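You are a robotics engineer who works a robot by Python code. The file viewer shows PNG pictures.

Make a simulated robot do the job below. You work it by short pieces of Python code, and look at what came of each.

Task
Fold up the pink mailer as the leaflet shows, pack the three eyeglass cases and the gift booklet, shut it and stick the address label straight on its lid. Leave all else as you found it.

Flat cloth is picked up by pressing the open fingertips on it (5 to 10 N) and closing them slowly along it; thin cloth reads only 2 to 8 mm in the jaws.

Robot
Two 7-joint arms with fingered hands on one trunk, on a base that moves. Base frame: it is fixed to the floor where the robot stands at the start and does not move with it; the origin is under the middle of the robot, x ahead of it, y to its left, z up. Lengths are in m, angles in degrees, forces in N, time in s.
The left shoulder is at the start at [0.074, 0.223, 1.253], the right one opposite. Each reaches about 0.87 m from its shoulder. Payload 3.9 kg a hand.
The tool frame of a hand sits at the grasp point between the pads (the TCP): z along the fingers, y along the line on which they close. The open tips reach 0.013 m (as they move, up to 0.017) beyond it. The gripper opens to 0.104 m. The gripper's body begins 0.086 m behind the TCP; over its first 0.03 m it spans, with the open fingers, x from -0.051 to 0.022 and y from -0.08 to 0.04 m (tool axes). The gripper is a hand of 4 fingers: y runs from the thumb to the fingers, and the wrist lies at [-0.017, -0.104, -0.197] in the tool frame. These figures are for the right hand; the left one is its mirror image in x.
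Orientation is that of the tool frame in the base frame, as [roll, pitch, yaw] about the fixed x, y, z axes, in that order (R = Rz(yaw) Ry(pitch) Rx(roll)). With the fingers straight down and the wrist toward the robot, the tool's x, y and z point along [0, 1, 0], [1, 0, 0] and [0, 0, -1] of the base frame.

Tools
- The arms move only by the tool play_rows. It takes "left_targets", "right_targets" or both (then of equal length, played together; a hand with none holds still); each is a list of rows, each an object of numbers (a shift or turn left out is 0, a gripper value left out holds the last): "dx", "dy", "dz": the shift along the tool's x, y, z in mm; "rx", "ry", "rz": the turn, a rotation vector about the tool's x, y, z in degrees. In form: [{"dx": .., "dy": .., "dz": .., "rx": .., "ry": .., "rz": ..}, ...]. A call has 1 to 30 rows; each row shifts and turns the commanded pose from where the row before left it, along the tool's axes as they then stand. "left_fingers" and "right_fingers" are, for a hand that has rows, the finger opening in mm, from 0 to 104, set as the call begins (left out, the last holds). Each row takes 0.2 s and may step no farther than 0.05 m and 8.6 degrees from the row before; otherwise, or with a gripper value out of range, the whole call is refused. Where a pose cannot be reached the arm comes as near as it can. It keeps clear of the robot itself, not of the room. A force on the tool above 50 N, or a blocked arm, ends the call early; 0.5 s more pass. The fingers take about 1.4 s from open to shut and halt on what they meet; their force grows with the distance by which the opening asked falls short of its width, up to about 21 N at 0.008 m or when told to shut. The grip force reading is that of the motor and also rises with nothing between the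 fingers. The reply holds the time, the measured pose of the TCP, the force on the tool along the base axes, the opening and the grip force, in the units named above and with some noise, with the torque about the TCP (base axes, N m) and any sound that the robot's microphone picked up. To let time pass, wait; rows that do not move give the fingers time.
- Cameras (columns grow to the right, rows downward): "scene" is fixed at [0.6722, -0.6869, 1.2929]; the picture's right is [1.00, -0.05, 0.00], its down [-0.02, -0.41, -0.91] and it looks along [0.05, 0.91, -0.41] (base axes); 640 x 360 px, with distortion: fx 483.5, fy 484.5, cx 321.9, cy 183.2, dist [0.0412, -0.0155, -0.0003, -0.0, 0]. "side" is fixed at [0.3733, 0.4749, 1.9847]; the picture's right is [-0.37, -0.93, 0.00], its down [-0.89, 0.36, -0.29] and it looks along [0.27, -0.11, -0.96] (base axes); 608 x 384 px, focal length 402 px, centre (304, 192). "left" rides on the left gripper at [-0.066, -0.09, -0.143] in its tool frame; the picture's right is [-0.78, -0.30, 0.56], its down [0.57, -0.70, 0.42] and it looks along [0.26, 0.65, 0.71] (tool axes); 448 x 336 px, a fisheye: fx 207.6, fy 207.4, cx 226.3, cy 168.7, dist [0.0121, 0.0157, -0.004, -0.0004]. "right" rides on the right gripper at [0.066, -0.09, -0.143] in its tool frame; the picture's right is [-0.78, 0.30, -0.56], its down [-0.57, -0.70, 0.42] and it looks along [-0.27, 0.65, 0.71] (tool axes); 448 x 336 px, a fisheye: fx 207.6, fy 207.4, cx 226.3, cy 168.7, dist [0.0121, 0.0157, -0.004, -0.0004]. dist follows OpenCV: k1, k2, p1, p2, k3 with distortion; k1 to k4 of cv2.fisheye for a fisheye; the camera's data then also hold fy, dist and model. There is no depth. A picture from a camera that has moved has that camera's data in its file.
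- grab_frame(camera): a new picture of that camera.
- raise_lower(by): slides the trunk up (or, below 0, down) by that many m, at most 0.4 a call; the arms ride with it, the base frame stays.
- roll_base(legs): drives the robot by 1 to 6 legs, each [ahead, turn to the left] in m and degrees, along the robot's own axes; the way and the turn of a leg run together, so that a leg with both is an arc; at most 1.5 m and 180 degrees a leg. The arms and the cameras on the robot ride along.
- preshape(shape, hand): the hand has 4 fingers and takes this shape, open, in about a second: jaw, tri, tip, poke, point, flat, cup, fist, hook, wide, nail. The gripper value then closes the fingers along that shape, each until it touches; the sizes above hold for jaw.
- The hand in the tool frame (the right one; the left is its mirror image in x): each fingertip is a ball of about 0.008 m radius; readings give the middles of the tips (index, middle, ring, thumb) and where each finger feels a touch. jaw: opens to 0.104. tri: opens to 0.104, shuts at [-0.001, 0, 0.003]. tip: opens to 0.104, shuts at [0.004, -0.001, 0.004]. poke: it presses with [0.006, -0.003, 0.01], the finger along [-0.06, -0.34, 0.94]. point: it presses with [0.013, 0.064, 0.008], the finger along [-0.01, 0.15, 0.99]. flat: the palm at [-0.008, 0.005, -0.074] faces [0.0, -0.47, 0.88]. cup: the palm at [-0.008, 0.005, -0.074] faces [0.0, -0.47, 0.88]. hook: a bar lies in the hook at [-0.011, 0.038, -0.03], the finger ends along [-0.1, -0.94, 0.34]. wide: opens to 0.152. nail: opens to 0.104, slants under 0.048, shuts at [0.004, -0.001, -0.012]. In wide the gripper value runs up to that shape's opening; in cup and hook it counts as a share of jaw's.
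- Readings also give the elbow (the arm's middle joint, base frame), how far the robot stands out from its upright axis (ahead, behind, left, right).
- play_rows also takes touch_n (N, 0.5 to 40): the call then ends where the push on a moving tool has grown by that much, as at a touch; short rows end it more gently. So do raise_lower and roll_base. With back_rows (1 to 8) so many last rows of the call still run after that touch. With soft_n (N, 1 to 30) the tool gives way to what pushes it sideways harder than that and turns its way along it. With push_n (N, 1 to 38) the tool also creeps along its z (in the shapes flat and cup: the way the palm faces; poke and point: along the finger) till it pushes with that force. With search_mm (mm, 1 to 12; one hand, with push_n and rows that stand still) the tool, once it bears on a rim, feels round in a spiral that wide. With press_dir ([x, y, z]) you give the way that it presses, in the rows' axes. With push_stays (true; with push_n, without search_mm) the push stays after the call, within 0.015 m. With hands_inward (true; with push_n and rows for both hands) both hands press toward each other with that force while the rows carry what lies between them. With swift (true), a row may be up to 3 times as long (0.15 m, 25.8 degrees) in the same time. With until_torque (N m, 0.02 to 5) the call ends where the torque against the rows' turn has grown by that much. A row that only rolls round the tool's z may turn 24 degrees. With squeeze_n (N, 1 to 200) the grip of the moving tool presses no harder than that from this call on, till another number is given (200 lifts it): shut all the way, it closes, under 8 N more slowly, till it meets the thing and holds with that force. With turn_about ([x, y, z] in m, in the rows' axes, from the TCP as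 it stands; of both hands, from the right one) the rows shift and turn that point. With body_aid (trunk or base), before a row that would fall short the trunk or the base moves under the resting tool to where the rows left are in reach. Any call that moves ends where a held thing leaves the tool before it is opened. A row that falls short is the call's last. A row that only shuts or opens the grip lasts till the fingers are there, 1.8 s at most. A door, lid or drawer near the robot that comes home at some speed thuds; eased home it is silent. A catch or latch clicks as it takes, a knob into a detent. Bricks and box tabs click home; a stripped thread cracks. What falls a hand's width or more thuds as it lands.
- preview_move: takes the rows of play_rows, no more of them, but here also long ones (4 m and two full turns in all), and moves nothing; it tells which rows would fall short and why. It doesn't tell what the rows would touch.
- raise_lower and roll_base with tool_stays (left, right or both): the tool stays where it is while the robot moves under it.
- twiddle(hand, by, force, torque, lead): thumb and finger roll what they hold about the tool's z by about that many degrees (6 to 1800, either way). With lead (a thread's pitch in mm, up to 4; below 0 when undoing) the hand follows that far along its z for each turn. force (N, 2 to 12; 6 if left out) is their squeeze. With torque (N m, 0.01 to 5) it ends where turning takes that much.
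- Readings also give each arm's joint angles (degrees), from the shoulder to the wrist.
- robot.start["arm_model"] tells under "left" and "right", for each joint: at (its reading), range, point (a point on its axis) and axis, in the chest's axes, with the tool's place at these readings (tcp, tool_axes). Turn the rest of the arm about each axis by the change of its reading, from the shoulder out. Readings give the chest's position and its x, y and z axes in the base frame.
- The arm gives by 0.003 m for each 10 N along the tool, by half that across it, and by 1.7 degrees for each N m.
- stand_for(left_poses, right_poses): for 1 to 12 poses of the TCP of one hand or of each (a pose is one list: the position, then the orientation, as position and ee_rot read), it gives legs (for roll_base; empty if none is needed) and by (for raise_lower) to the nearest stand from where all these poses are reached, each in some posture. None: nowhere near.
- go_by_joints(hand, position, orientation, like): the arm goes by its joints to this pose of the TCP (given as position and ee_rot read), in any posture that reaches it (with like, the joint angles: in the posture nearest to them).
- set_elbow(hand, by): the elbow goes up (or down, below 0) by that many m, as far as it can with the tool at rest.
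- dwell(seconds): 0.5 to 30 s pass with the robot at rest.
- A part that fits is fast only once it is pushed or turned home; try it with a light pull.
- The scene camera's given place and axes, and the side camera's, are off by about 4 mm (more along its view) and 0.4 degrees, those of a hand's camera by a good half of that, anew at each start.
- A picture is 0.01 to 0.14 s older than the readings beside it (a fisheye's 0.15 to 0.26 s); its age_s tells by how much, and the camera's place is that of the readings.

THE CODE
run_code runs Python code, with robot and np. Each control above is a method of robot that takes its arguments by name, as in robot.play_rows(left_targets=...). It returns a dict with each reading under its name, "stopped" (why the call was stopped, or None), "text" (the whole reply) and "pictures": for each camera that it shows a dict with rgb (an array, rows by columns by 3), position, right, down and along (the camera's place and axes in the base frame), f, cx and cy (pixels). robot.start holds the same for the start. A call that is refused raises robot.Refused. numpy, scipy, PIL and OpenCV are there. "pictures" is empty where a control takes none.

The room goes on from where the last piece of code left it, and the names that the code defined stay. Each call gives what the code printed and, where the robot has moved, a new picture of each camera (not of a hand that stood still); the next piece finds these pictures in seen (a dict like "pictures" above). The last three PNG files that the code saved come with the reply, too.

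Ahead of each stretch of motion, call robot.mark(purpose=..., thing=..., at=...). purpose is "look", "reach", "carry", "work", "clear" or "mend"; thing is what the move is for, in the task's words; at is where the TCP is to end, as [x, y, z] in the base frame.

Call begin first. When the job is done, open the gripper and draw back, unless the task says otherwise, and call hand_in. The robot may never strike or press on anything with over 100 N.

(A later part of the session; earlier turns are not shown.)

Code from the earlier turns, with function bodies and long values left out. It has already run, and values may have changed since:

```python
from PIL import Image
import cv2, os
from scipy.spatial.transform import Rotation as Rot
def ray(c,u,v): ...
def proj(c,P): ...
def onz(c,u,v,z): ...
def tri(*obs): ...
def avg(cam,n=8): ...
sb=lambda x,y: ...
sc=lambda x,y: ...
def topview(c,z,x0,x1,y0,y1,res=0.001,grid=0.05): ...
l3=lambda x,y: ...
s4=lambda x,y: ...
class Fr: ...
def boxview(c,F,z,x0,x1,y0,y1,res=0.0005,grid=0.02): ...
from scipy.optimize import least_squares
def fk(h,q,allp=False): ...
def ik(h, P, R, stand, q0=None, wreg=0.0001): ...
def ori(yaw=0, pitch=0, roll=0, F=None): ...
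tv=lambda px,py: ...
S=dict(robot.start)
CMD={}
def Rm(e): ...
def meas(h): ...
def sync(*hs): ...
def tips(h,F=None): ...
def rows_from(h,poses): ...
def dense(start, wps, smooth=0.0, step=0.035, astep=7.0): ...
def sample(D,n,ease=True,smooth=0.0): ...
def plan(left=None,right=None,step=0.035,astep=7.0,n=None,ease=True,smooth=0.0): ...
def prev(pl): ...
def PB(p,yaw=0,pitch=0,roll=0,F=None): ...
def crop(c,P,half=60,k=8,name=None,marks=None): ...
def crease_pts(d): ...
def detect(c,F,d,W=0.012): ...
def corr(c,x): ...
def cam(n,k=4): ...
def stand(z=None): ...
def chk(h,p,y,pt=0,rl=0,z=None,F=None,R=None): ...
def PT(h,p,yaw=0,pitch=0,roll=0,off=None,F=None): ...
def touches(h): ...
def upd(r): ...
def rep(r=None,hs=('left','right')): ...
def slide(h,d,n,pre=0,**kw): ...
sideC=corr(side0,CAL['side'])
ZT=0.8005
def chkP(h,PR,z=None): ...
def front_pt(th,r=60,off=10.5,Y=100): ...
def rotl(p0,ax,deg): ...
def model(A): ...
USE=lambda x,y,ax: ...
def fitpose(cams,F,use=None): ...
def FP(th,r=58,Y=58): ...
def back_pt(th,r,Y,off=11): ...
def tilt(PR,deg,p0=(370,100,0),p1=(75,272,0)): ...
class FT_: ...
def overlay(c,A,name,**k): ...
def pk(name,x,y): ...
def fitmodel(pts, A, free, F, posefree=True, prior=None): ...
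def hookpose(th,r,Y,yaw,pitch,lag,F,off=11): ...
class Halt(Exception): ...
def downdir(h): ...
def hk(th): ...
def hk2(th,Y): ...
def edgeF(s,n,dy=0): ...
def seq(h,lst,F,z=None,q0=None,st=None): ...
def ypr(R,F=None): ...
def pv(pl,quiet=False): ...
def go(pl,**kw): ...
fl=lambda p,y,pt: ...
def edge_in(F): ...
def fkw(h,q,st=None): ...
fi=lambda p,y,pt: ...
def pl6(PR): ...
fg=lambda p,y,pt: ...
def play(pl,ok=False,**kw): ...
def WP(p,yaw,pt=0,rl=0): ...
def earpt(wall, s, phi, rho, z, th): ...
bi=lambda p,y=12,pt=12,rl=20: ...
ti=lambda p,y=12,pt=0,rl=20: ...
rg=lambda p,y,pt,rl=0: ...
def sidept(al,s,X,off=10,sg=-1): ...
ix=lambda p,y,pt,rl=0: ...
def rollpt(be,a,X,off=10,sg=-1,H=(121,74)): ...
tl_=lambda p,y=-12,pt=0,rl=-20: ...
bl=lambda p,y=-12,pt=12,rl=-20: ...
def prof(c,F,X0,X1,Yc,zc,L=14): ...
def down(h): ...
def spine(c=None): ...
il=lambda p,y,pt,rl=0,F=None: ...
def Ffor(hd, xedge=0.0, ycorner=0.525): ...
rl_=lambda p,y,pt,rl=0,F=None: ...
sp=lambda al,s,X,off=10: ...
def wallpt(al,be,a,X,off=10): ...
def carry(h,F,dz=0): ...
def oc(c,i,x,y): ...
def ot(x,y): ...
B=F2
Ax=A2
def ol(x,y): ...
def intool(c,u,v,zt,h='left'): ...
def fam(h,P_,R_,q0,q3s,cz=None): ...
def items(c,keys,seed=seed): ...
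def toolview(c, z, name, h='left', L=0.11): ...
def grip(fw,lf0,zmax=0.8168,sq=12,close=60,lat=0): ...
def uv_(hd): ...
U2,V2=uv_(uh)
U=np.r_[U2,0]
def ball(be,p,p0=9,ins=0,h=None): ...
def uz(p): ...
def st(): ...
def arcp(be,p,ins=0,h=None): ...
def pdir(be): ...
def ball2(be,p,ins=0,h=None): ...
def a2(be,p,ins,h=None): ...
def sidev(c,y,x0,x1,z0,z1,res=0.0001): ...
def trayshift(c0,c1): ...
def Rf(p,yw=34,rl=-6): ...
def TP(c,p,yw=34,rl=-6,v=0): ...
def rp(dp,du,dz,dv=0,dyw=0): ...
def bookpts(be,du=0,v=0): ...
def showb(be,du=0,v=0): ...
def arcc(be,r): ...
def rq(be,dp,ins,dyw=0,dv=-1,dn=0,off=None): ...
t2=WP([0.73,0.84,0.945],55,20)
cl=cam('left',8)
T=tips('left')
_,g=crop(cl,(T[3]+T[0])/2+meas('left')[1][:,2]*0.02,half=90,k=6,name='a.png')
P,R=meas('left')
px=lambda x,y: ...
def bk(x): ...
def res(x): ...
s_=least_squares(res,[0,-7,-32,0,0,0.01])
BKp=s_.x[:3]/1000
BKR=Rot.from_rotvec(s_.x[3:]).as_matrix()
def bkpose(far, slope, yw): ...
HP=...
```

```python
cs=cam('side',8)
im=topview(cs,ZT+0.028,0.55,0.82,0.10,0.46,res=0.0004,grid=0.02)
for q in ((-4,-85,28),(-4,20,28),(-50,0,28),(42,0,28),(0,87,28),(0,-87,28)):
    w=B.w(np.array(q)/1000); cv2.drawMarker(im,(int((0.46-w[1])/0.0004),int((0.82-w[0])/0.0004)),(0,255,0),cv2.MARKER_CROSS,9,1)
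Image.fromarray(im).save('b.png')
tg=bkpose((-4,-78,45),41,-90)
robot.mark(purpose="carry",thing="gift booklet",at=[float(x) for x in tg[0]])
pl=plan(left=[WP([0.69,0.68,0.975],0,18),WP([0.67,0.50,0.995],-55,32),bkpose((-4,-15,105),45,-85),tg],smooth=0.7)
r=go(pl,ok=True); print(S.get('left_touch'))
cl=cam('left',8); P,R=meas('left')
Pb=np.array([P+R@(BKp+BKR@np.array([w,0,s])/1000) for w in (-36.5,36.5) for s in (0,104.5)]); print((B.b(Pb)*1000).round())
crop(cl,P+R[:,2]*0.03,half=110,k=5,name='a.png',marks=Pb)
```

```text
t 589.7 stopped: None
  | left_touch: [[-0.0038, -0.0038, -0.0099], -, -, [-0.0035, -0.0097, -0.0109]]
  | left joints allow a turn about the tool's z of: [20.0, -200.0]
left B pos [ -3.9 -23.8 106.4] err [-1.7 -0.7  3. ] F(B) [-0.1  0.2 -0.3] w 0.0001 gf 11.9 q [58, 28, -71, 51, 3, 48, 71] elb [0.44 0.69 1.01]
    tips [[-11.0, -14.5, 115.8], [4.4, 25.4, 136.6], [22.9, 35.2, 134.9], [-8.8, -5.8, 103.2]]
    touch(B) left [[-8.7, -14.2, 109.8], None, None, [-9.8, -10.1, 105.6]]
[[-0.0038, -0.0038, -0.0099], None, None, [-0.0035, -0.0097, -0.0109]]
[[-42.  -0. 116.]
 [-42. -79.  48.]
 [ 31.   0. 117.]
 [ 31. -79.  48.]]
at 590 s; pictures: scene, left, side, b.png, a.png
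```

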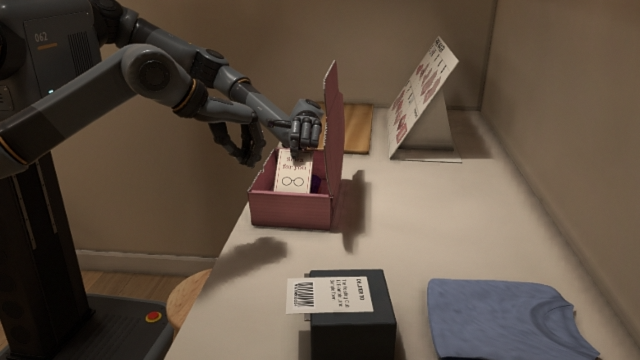

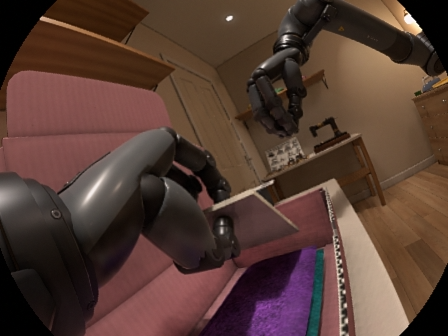

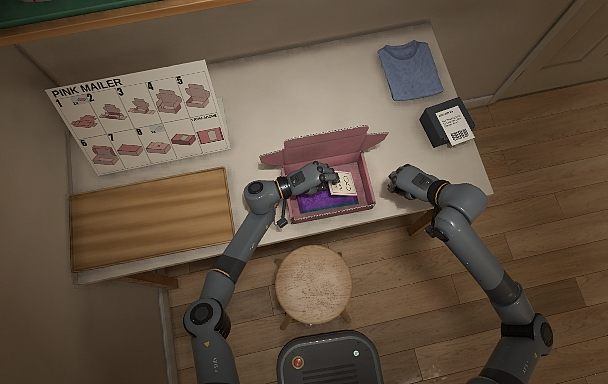

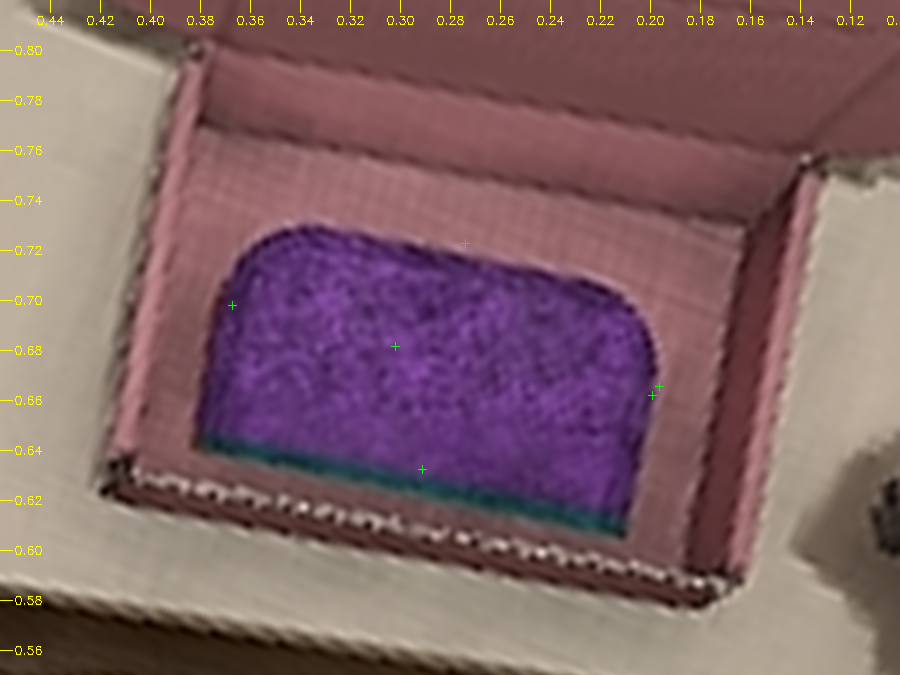

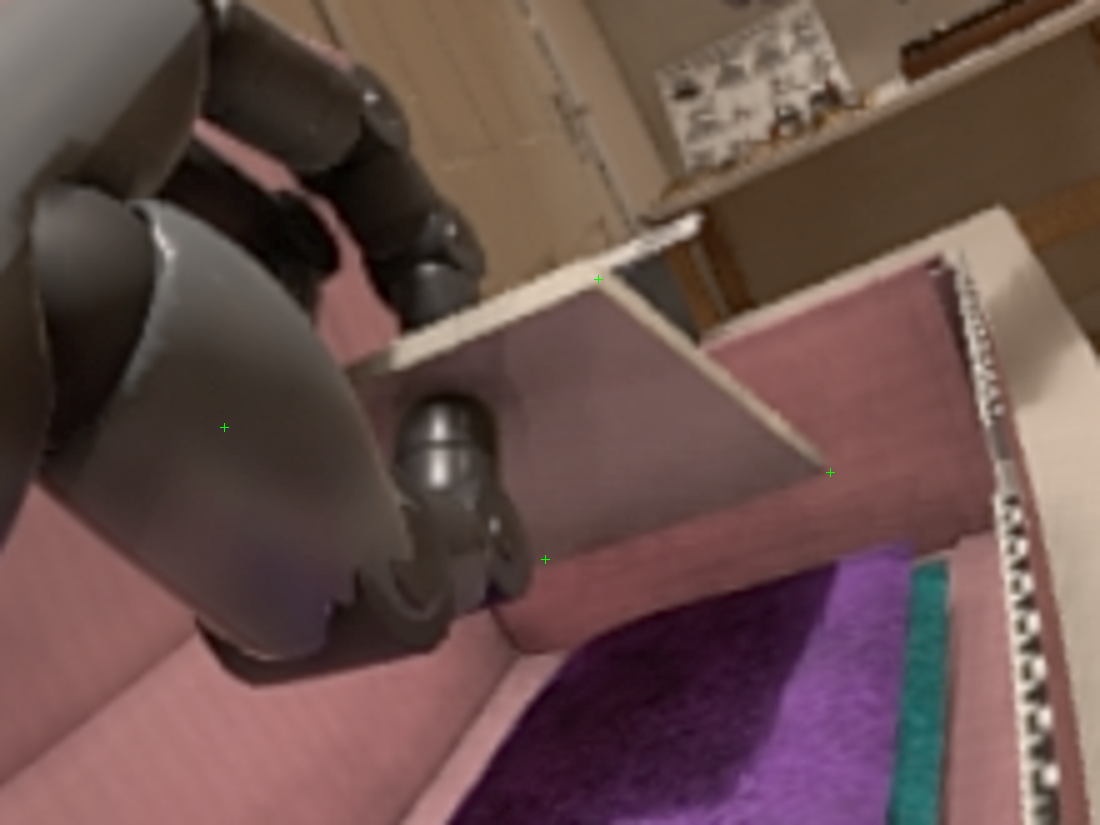

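```python
tg=bkpose((-5.5,-69,26.5),41,-90)
robot.mark(purpose="carry",thing="gift booklet",at=[float(x) for x in tg[0]])
r=go(plan(left=[tg],n=3),ok=True,show=False); st_=ypr(CMD['left'][1]); print(st_, B.R.T@np.array(S['left_force']))
P,R=CMD['left']
def rot_about(pose,pt,axis,ang,d=(0,0,0)):
    P,R=pose; Rr=Rot.from_rotvec(np.array(axis)*np.radians(ang)).as_matrix(); c=P+R@np.array(pt)
    return (c+B.R@np.array(d)/1000+Rr@(P-c),Rr@R)
BX=B.R[:,0]; th=(0,-0.02,-0.013)
rows=[(P,R),rot_about((P,R),th,BX,2,(0,1,-2)),rot_about((P,R),th,BX,5,(0,4,-5)),rot_about((P,R),th,BX,9,(0,8,-9)),rot_about((P,R),th,BX,14,(0,15,-12)),rot_about((P,R),th,BX,19,(0,24,-12)),rot_about((P,R),th,BX,23,(-2,34,-4)),rot_about((P,R),th,BX,25,(-6,42,20)),rot_about((P,R),th,BX,26,(-10,48,45))]
for q in rows[::2]: print(ypr(q[1]),{k:(B.b(q[0]+q[1]@np.array(HP[k]))*1000).round().tolist() for k in ('thumbbase','thumbbase2','thumbMP','tcp')})
```

```text
(np.float64(-81.2), np.float64(53.8), np.float64(-10.0)) [ 0.0187 -0.0982 -0.3   ]
(np.float64(-81.2), np.float64(53.8), np.float64(-10.0)) {'thumbbase': [-24.0, 101.0, 71.0], 'thumbbase2': [-25.0, 125.0, 89.0], 'thumbMP': [-18.0, 55.0, 65.0], 'tcp': [-4.0, -14.0, 85.0]}
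(np.float64(-80.4), np.float64(48.8), np.float64(-9.2)) {'thumbbase': [-24.0, 105.0, 74.0], 'thumbbase2': [-25.0, 128.0, 94.0], 'thumbMP': [-18.0, 60.0, 64.0], 'tcp': [-4.0, -11.0, 78.0]}
(np.float64(-79.0), np.float64(39.9), np.float64(-7.6)) {'thumbbase': [-24.0, 114.0, 82.0], 'thumbbase2': [-25.0, 134.0, 105.0], 'thumbMP': [-18.0, 71.0, 65.0], 'tcp': [-4.0, -0.0, 67.0]}
(np.float64(-78.0), np.float64(31.0), np.float64(-5.8)) {'thumbbase': [-26.0, 129.0, 104.0], 'thumbbase2': [-27.0, 145.0, 130.0], 'thumbMP': [-20.0, 90.0, 80.0], 'tcp': [-6.0, 18.0, 72.0]}
(np.float64(-77.7), np.float64(28.0), np.float64(-5.2)) {'thumbbase': [-34.0, 142.0, 158.0], 'thumbbase2': [-35.0, 156.0, 184.0], 'thumbMP': [-28.0, 103.0, 132.0], 'tcp': [-14.0, 32.0, 120.0]}
at 591 s; pictures: scene, left, side
```

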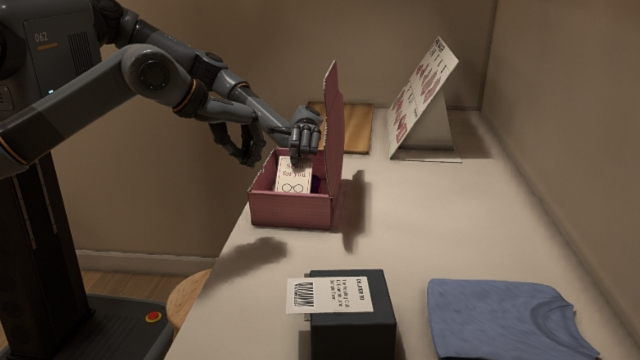

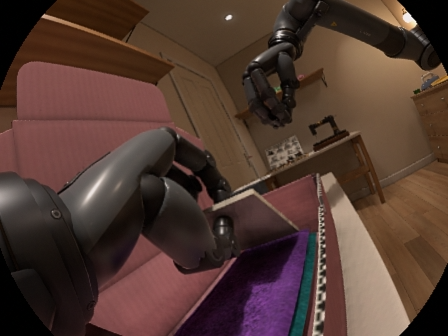

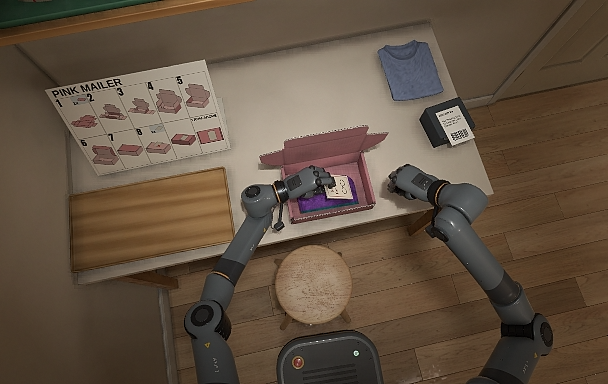

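```python
robot.mark(purpose="clear",thing="gift booklet",at=[float(x) for x in rows[-1][0]])
r=go({'left':[rows[0]]+rows},lf=24,ok=True)
cs=cam('side',8); cl=cam('left',4)
im=topview(cs,ZT+0.03,0.55,1.0,0.10,1.10,res=0.001,grid=0.05); im0=topview(sideC,ZT+0.03,0.55,1.0,0.10,1.10,res=0.001,grid=0.05); Image.fromarray(np.vstack([im0,im])).save('b.png')
Image.fromarray(cl['rgb']).resize((896,672),Image.BICUBIC).save('a.png')
```

```text
t 594.0 stopped: None
  | left joints allow a turn about the tool's z of: [40.0, -90.0]
left B pos [-13.3  31.1 120.6] err [ 0.4 -1.4  1.1] F(B) [-0.4 -0.4  0.5] w 0.0251 gf 0.1 q [73, 46, -86, 67, -12, 39, 94] elb [0.46 0.75 1.1 ]
    tips [[-18.6, 17.8, 140.1], [-4.1, 57.9, 159.1], [12.8, 69.1, 162.0], [-18.6, 54.6, 122.2]]
at 594 s; pictures: scene, left, side, b.png, a.png
```

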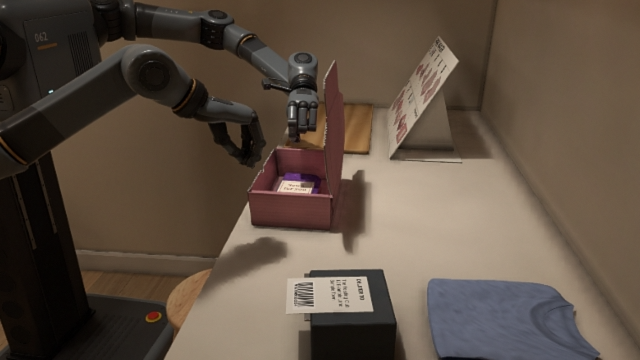

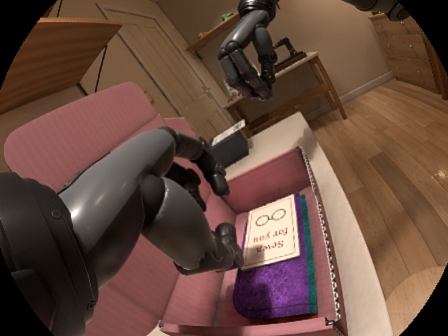

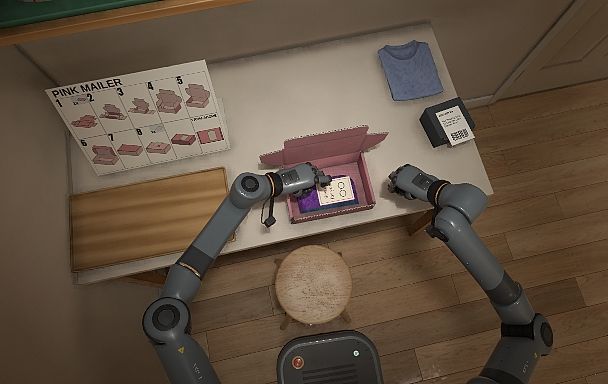

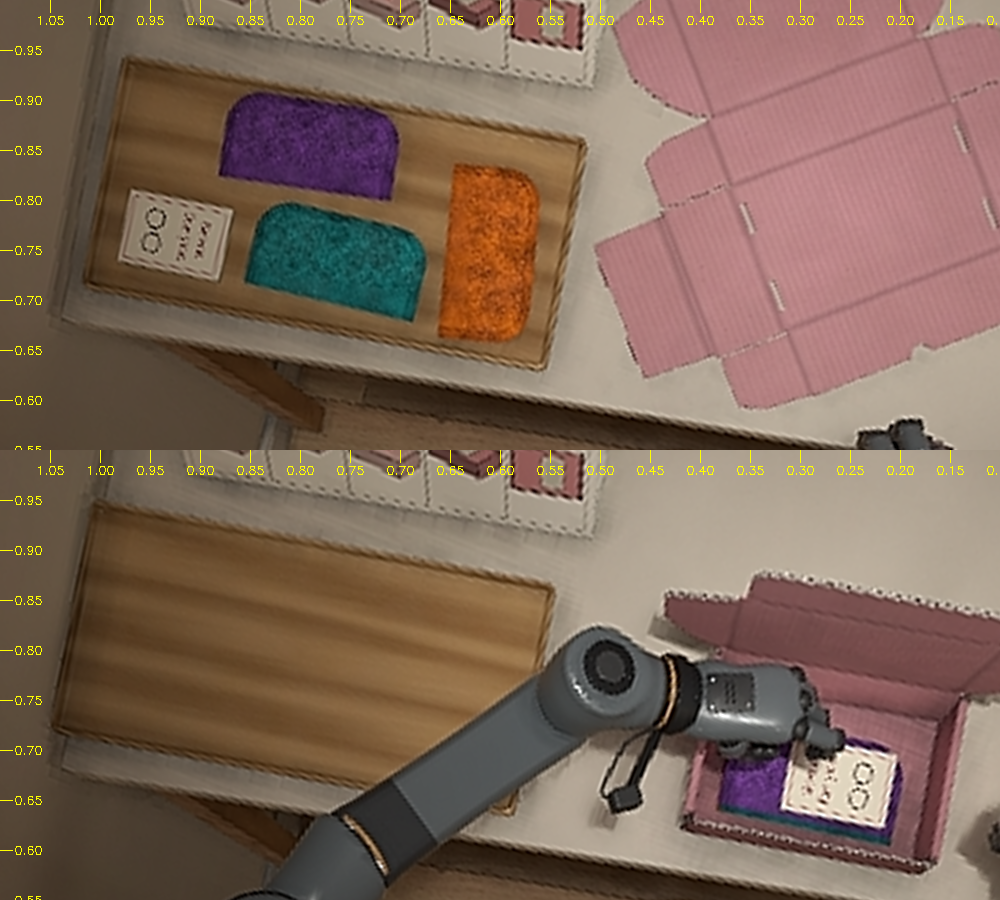

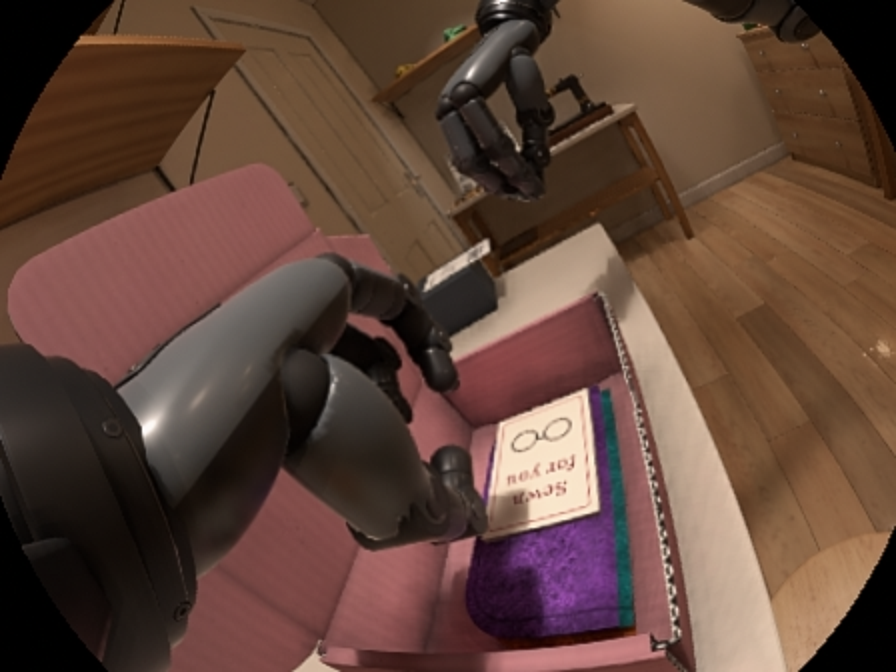

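```python
print(Ax)
cc=cam('scene',8); cs=cam('side',8); cr=cam('right',8)
```

```text
{'f': np.float64(86.94691084062399), 'b': np.float64(91.67920756975911), 'lid': np.float64(0.3145092526529106), 'sL': 90, 'pL': 90, 'iL': 90, 'sR': 90, 'pR': 90, 'iR': 90, 'efL': 90, 'ebL': 90, 'efR': 90, 'ebR': 90, 't': np.float64(4.359700624494676), 'dL': np.float64(-0.9159411417424599), 'dR': np.float64(-1.5822440368583939)}
at 594 s; pictures: none, as the robot has not moved
```

```python
only=['lid','t','dL','dR','f','b']
overlay(cc,Ax,'a.png',F=B,only=only); overlay(cs,Ax,'b.png',F=B,only=only); overlay(cr,Ax,'c.png',F=B,only=only)
```

```text
at 594 s; pictures: a.png, b.png, c.png
```

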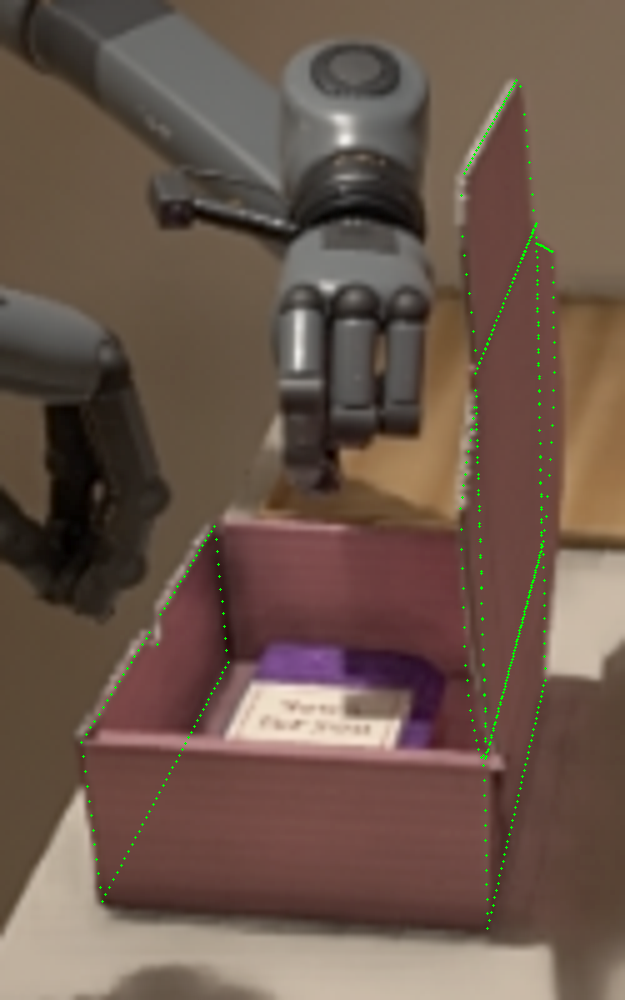

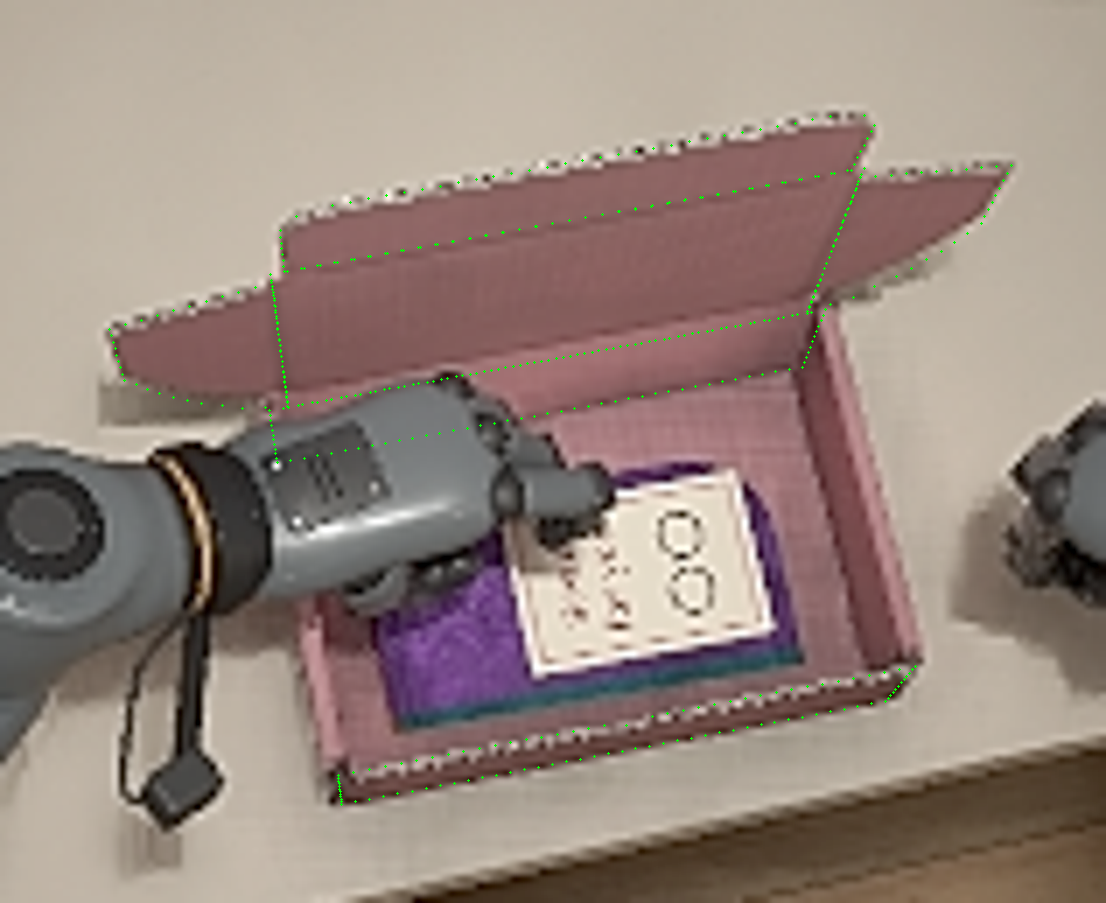

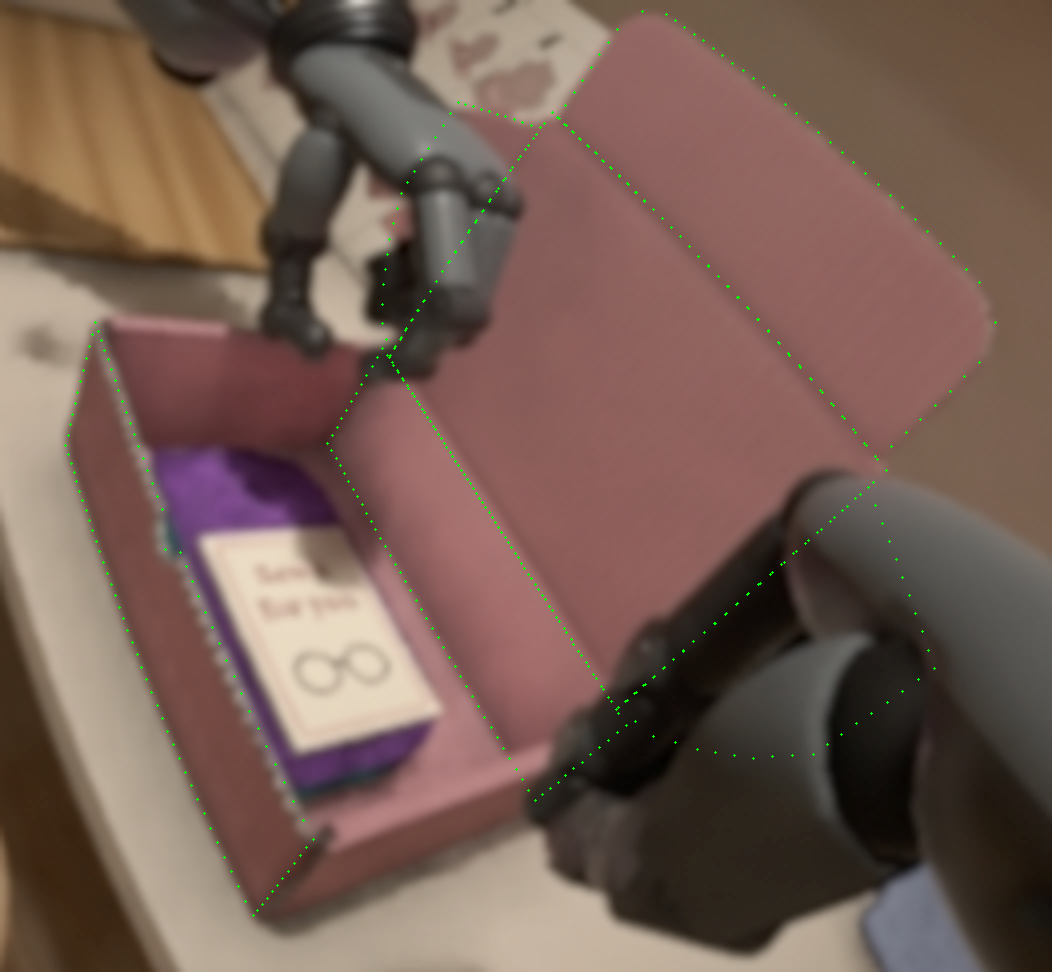

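```python
M=model(Ax); print(M['lid'].round(1),M['t'][[3,4]].round(1),M['dL'][[4,5]].round(1),M['dR'][[4,5]].round(1))
Cx=M['lid'][2][[0,2]]; Hx=M['lid'][0][[0,2]]
def tk(phi,r=46,n=1.5,C=None):
    C=Cx if C is None else C; p=np.radians(phi); return C+r*np.array([-np.sin(p),np.cos(p)])+n*np.array([np.cos(p),np.sin(p)])
def RB(xz,y,pitch,off=(0,0,0),yaw=0,roll=0): return PT('right',(xz[0],y,xz[1]),yaw,pitch,roll,off=off)
YT=-5
g0=RB(tk(6),YT,10)
sync()
seq('right',[RB(tk(6,90),YT,10),g0,RB(tk(40),YT,48),RB(tk(72),YT,82),RB(tk(125,45,11),YT,80,off=(0,0.023,0.004))],B,q0=S['right_joint angles'])
TH46=np.array([-0.0011,-0.0322,-0.0128]); rim=np.array([0.757,0.573])
def LT(du,z,yw=-68,p=2): R=ori(yw,p,0); return (np.r_[rim+U2*du/1000,ZT+z/1000]-R@TH46,R)
seq('left',[LT(20,60),LT(18,16),LT(-24,16)],B,q0=S['left_joint angles'])
pl=plan(left=[PB((-25,110,135),-72,20),PB((-5,230,100),-60,8),LT(19,45),LT(19,16)],right=[PB((-40,-110,260),20,12),RB((25,335),-40,10),RB(tk(6,92),YT,10)],smooth=0.6)
pv(pl)
```

```text
[[  76.9 -112.    74. ]
 [  76.9  112.    74. ]
 [  71.5  112.   228.4]
 [  71.5 -112.   228.4]] [[ 64.6 101.  290. ]
 [ 64.1  88.  295. ]] [[ 75.6 175.  140.5]
 [ 73.5 175.  199.4]] [[  76.3 -175.   140.5]
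 [  74.2 -175.   199.5]]
r [ 64.  -5. 318.] q [ 74.  26. -35.  79.  33. -88.  43.] 0.0 0.0 elb [0.34 0.15 1.1 ]
r [ 68.  -5. 274.] q [ 70.  26. -37.  80.  31. -84.  44.] 0.0 0.0 elb [0.34 0.14 1.08]
r [ 43.  -5. 265.] q [ 45.  32. -43. 102. -17. -60.  67.] 0.0 0.0 elb [0.26 0.1  0.98]
r [ 28.  -5. 244.] q [ 46.  40. -61.  88. -70. -61. 121.] 0.0 0.0 elb [0.24 0.07 0.99]
r [ 20.  -5. 190.] q [ 43.  39. -64.  85. -73. -63. 124.] 0.0 0.0 elb [0.23 0.07 0.97]
l [ 38. 294.  48.] q [  78.   59. -104.   56.  -24.   44.  106.] 0.0 0.0 elb [0.44 0.8  1.14]
l [ 38. 292.   4.] q [  73.   55. -103.   52.  -22.   42.  102.] 0.0 0.0 elb [0.45 0.79 1.12]
l [ 38. 250.   4.] q [  75.   53. -104.   55.  -24.   38.  106.] 0.0 0.0 elb [0.45 0.78 1.12]
11 rows; every row is in reach
at 594 s; pictures: scene, side
```

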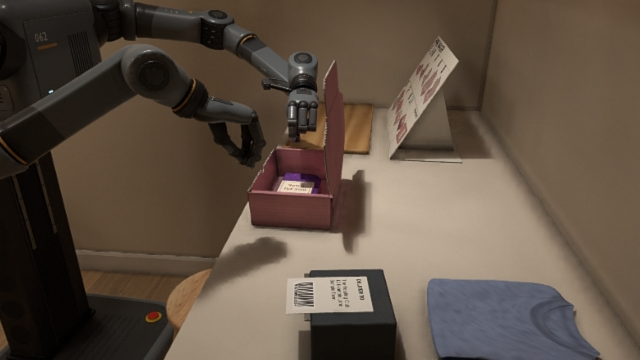

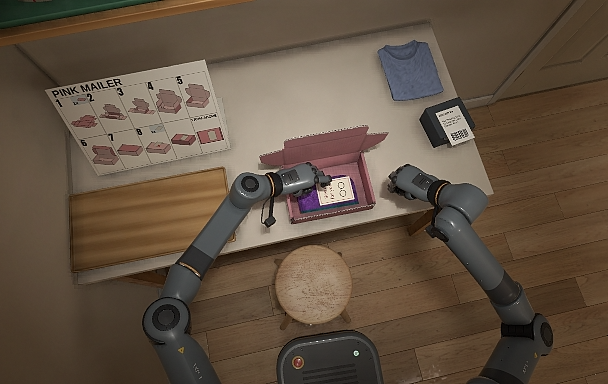

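```python
robot.mark(purpose="reach",thing="mailer's tuck flap (right hand), tray (left hand)",at=[float(x) for x in pl['right'][-1][0]])
r=go(pl,lf=46,rf=45,squeeze_n=200)
cr=cam('right',6); overlay(cr,Ax,'a.png',F=B,only=['lid','t'])
cl=cam('left',6); Image.fromarray(cl['rgb']).resize((896,672),Image.BICUBIC).save('b.png')
```

```text
t 596.9 stopped: None
  | left joints allow a turn about the tool's z of: [20.0, -50.0]
  | right joints allow a turn about the tool's z of: [70.0, -80.0]
left B pos [ 38.9 294.6   3.4] err [ 0.5  2.  -0.9] F(B) [ 0.8  0.2 -0.3] w 0.0469 gf 0.0 q [73, 55, -102, 51, -22, 43, 101] elb [0.45 0.79 1.12]
    tips [[46.0, 264.2, 14.5], [46.6, 304.3, 49.6], [59.9, 318.0, 56.8], [21.7, 322.2, 14.8]]
right B pos [ 63.2  -4.6 320.3] err [-0.2  0.4  0.3] F(B) [-0.4  0.2 -0.1] w 0.0434 gf 0.0 q [76, 30, -39, 79, 37, -86, 46] elb [0.34 0.14 1.11]
    tips [[93.4, 4.4, 321.7], [93.1, -15.6, 321.3], [92.7, -36.8, 325.0], [33.5, -4.8, 312.1]]
at 597 s; pictures: scene, right, left, side, a.png, b.png
```

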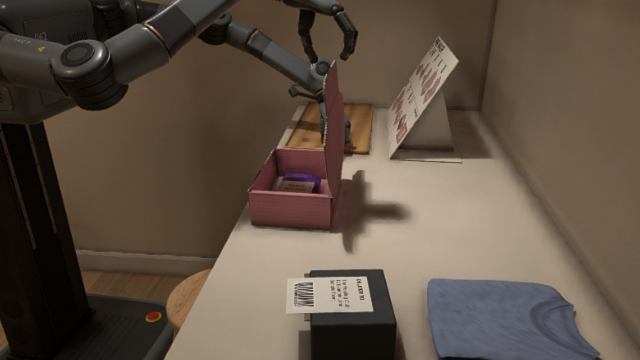

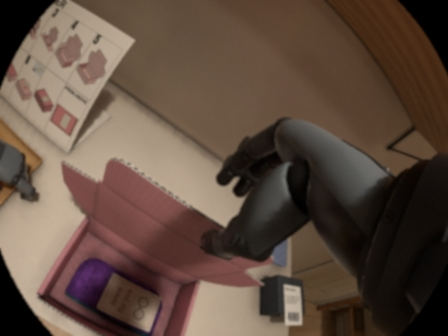

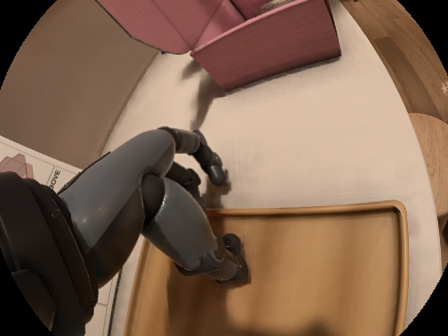

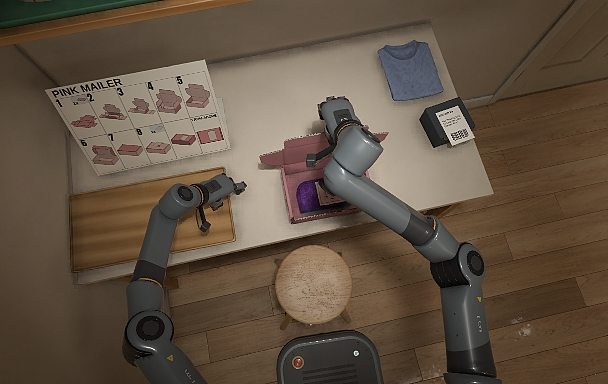

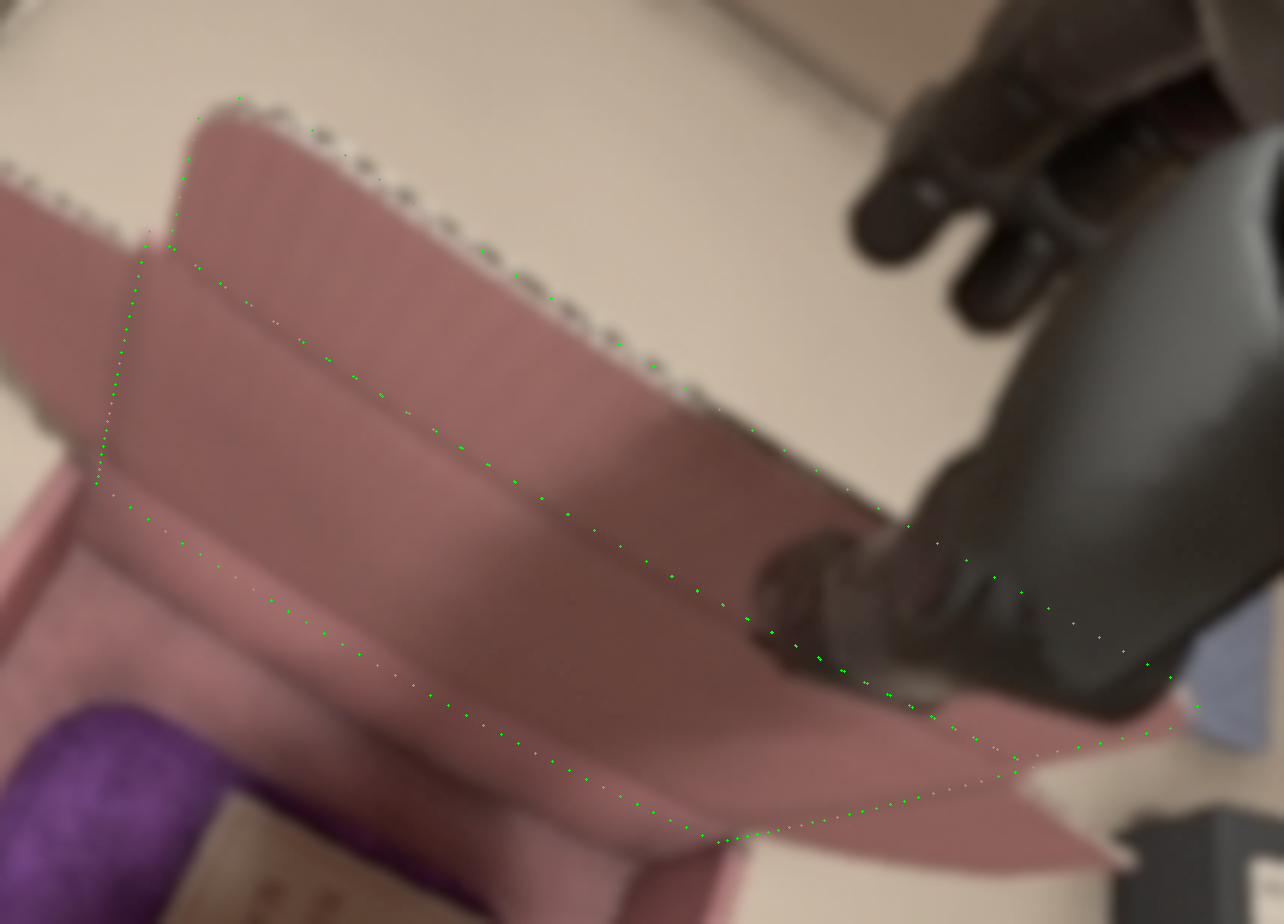

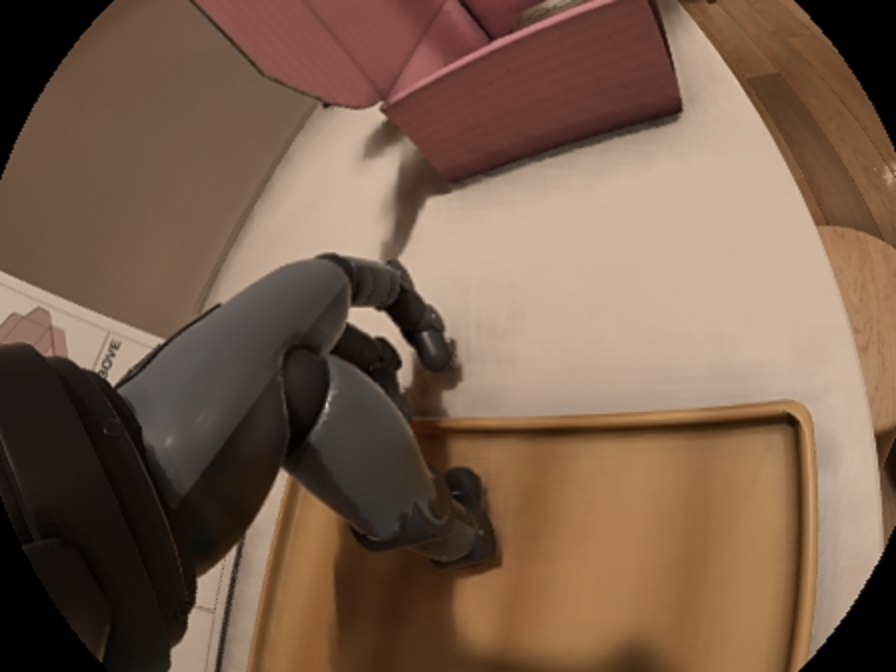

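```python
robot.mark(purpose="mend",thing="tray (back to its place); tuck flap",at=[float(x) for x in LT(-26,16.5)[0]])
r=go(plan(left=[LT(-26,16.5)],right=[g0],n=6),ok=True)
cs=cam('side',8); print(trayshift(sideC,cs))
im=topview(cs,ZT+0.012,0.55,1.0,0.45,1.10,res=0.001,grid=0.05); im0=topview(sideC,ZT+0.012,0.55,1.0,0.45,1.10,res=0.001,grid=0.05); Image.fromarray(np.hstack([im0,im])).save('b.png')
```

```text
t 599.0 stopped: None
  | left_touch: [-, -, -, [-0.004, -0.0264, -0.0101]]
  | left joints allow a turn about the tool's z of: [20.0, -40.0]
  | right joints allow a turn about the tool's z of: [70.0, -80.0]
left B pos [ 36.8 249.3   4.1] err [-1.2  1.7 -0.7] F(B) [-0.2  1.4  0.7] w 0.0466 gf 0.0 q [75, 52, -104, 54, -24, 39, 106] elb [0.45 0.78 1.12]
    tips [[43.9, 218.9, 15.2], [44.5, 259.0, 50.3], [57.9, 272.8, 57.5], [19.3, 275.1, 16.7]]
right B pos [ 67.   -3.5 273.9] err [-1.1  1.5 -0.4] F(B) [-1.7  1.   0. ] w 0.0434 gf 0.1 q [71, 29, -41, 81, 34, -83, 47] elb [0.33 0.13 1.09]
    tips [[97.2, 5.5, 275.4], [96.9, -14.5, 274.9], [96.5, -35.7, 278.7], [37.3, -3.6, 265.6]]
    touch(B) left [None, None, None, [19.2, 269.8, 13.4]]
3.4000000000000004
at 599 s; pictures: scene, right, left, side, b.png
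```

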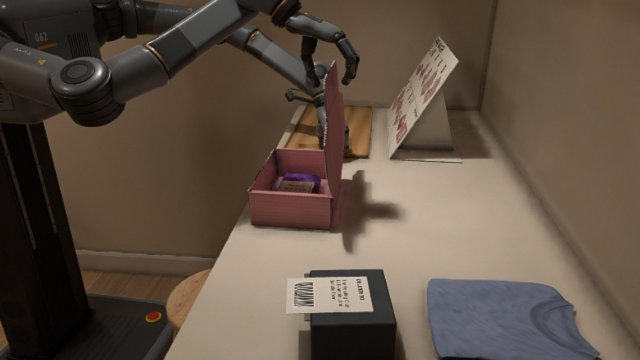

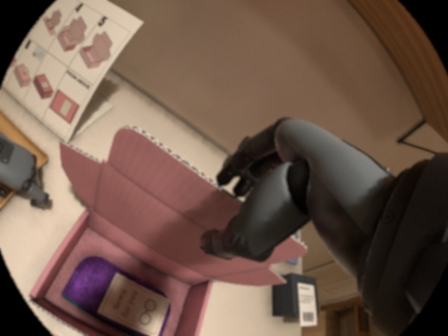

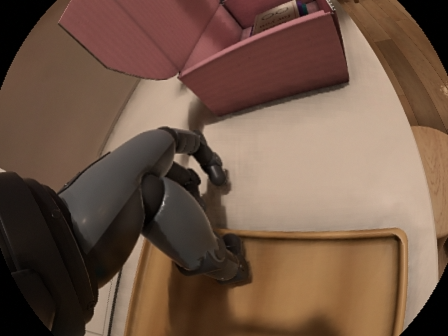

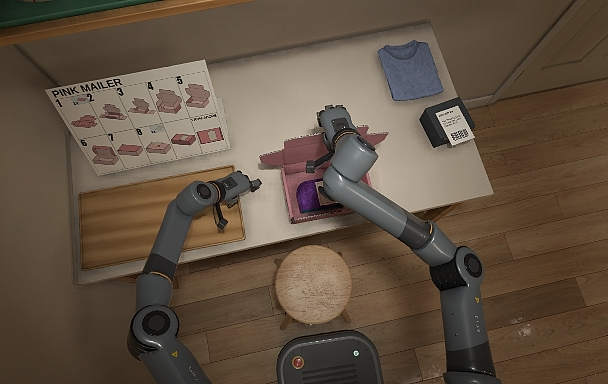

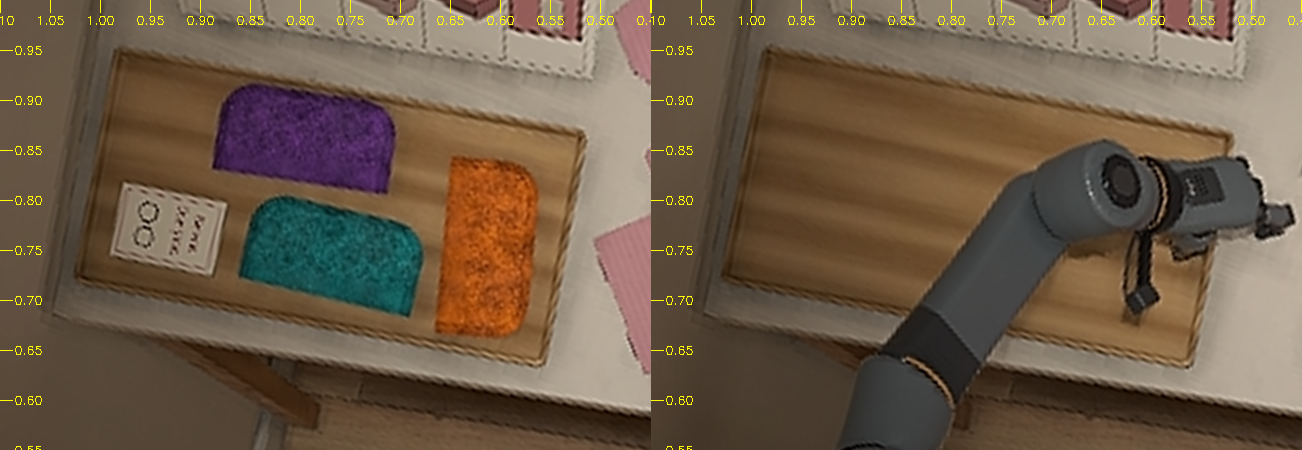

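```python
def FP(h,phi,phh,d=42,s=110,n=1.5,off=(0,0,0),roll=55,out=0):
    # point on the dust flap (fold angle phi) with the hand turned by phh about the flap's hinge
    sg=1 if h=='left' else -1; p=np.radians(phi)
    x0=Hx[0]+(Cx[0]-Hx[0])*s/154.4
    pt=np.array([x0-d*np.sin(p)+n*np.cos(p), sg*(112+d*np.cos(p)+n*np.sin(p)), 74+s])
    P,R=PT(h,pt,sg*phh,0,-sg*roll,off=off); return (P-R[:,2]*out/1000,R)
for h in ('left','right'):
    seq(h,[FP(h,0,0,out=75),FP(h,0,0),FP(h,30,36),FP(h,60,70)],B,q0=S[h+'_joint angles'] if h=='left' else [25,54,-11,115,66,-69,0])
    P,R=FP(h,60,70); sg=1 if h=='left' else -1
    print({k:(B.b(P+R@(np.array(v)*[sg,1,1]))*1000).round().tolist() for k,v in HP.items()})
```

```text
l [ 75. 215. 227.] q [  86.   69. -103.   74.    2.   26.  163.] 0.0 0.0 elb [0.42 0.83 1.19]
l [ 75. 154. 184.] q [  82.   62. -100.   75.    2.   17.  161.] 0.0 0.0 elb [0.44 0.81 1.17]
l [ 53. 149. 184.] q [  87.   66. -103.  105.   14.  -40.  170.] 0.0 0.0 elb [0.43 0.82 1.19]
l [ 37. 134. 184.] q [ 71.  45. -79. 102.  18. -92. 170.] 0.0 0.0 elb [0.46 0.74 1.1 ]
{'wrist': [-159.0, 95.0, 283.0], 'cam': [-68.0, 77.0, 320.0], 'thumbbase': [-56.0, 83.0, 233.0], 'thumbbase2': [-79.0, 92.0, 251.0], 'thumbIP': [11.0, 96.0, 188.0], 'thumbMP': [-17.0, 92.0, 210.0], 'ringside': [-59.0, 170.0, 194.0], 'knuck': [7.0, 193.0, 218.0], 'tcp': [37.0, 134.0, 184.0]}
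r [  75. -215.  227.] q [ 55.  40.  -3.  56.  84. -73.  17.] 0.0 0.0 elb [0.27 0.06 1.05]
r [  75. -154.  184.] q [ 49.  35.  -6.  66.  79. -66.  23.] 0.0 0.0 elb [0.26 0.08 1.01]
r [  53. -149.  184.] q [ 30.  18.  -2.  99.  21. -63.  69.] 0.0 0.0 elb [0.21 0.15 0.91]
r [  37. -134.  184.] q [ 29.   6. -14.  98. -26. -74. 107.] 0.0 0.0 elb [0.22 0.21 0.89]
{'wrist': [-159.0, -95.0, 283.0], 'cam': [-68.0, -77.0, 320.0], 'thumbbase': [-56.0, -83.0, 233.0], 'thumbbase2': [-79.0, -92.0, 251.0], 'thumbIP': [11.0, -96.0, 188.0], 'thumbMP': [-17.0, -92.0, 210.0], 'ringside': [-59.0, -170.0, 194.0], 'knuck': [7.0, -193.0, 218.0], 'tcp': [37.0, -134.0, 184.0]}
at 599 s; pictures: none, as the robot has not moved
```

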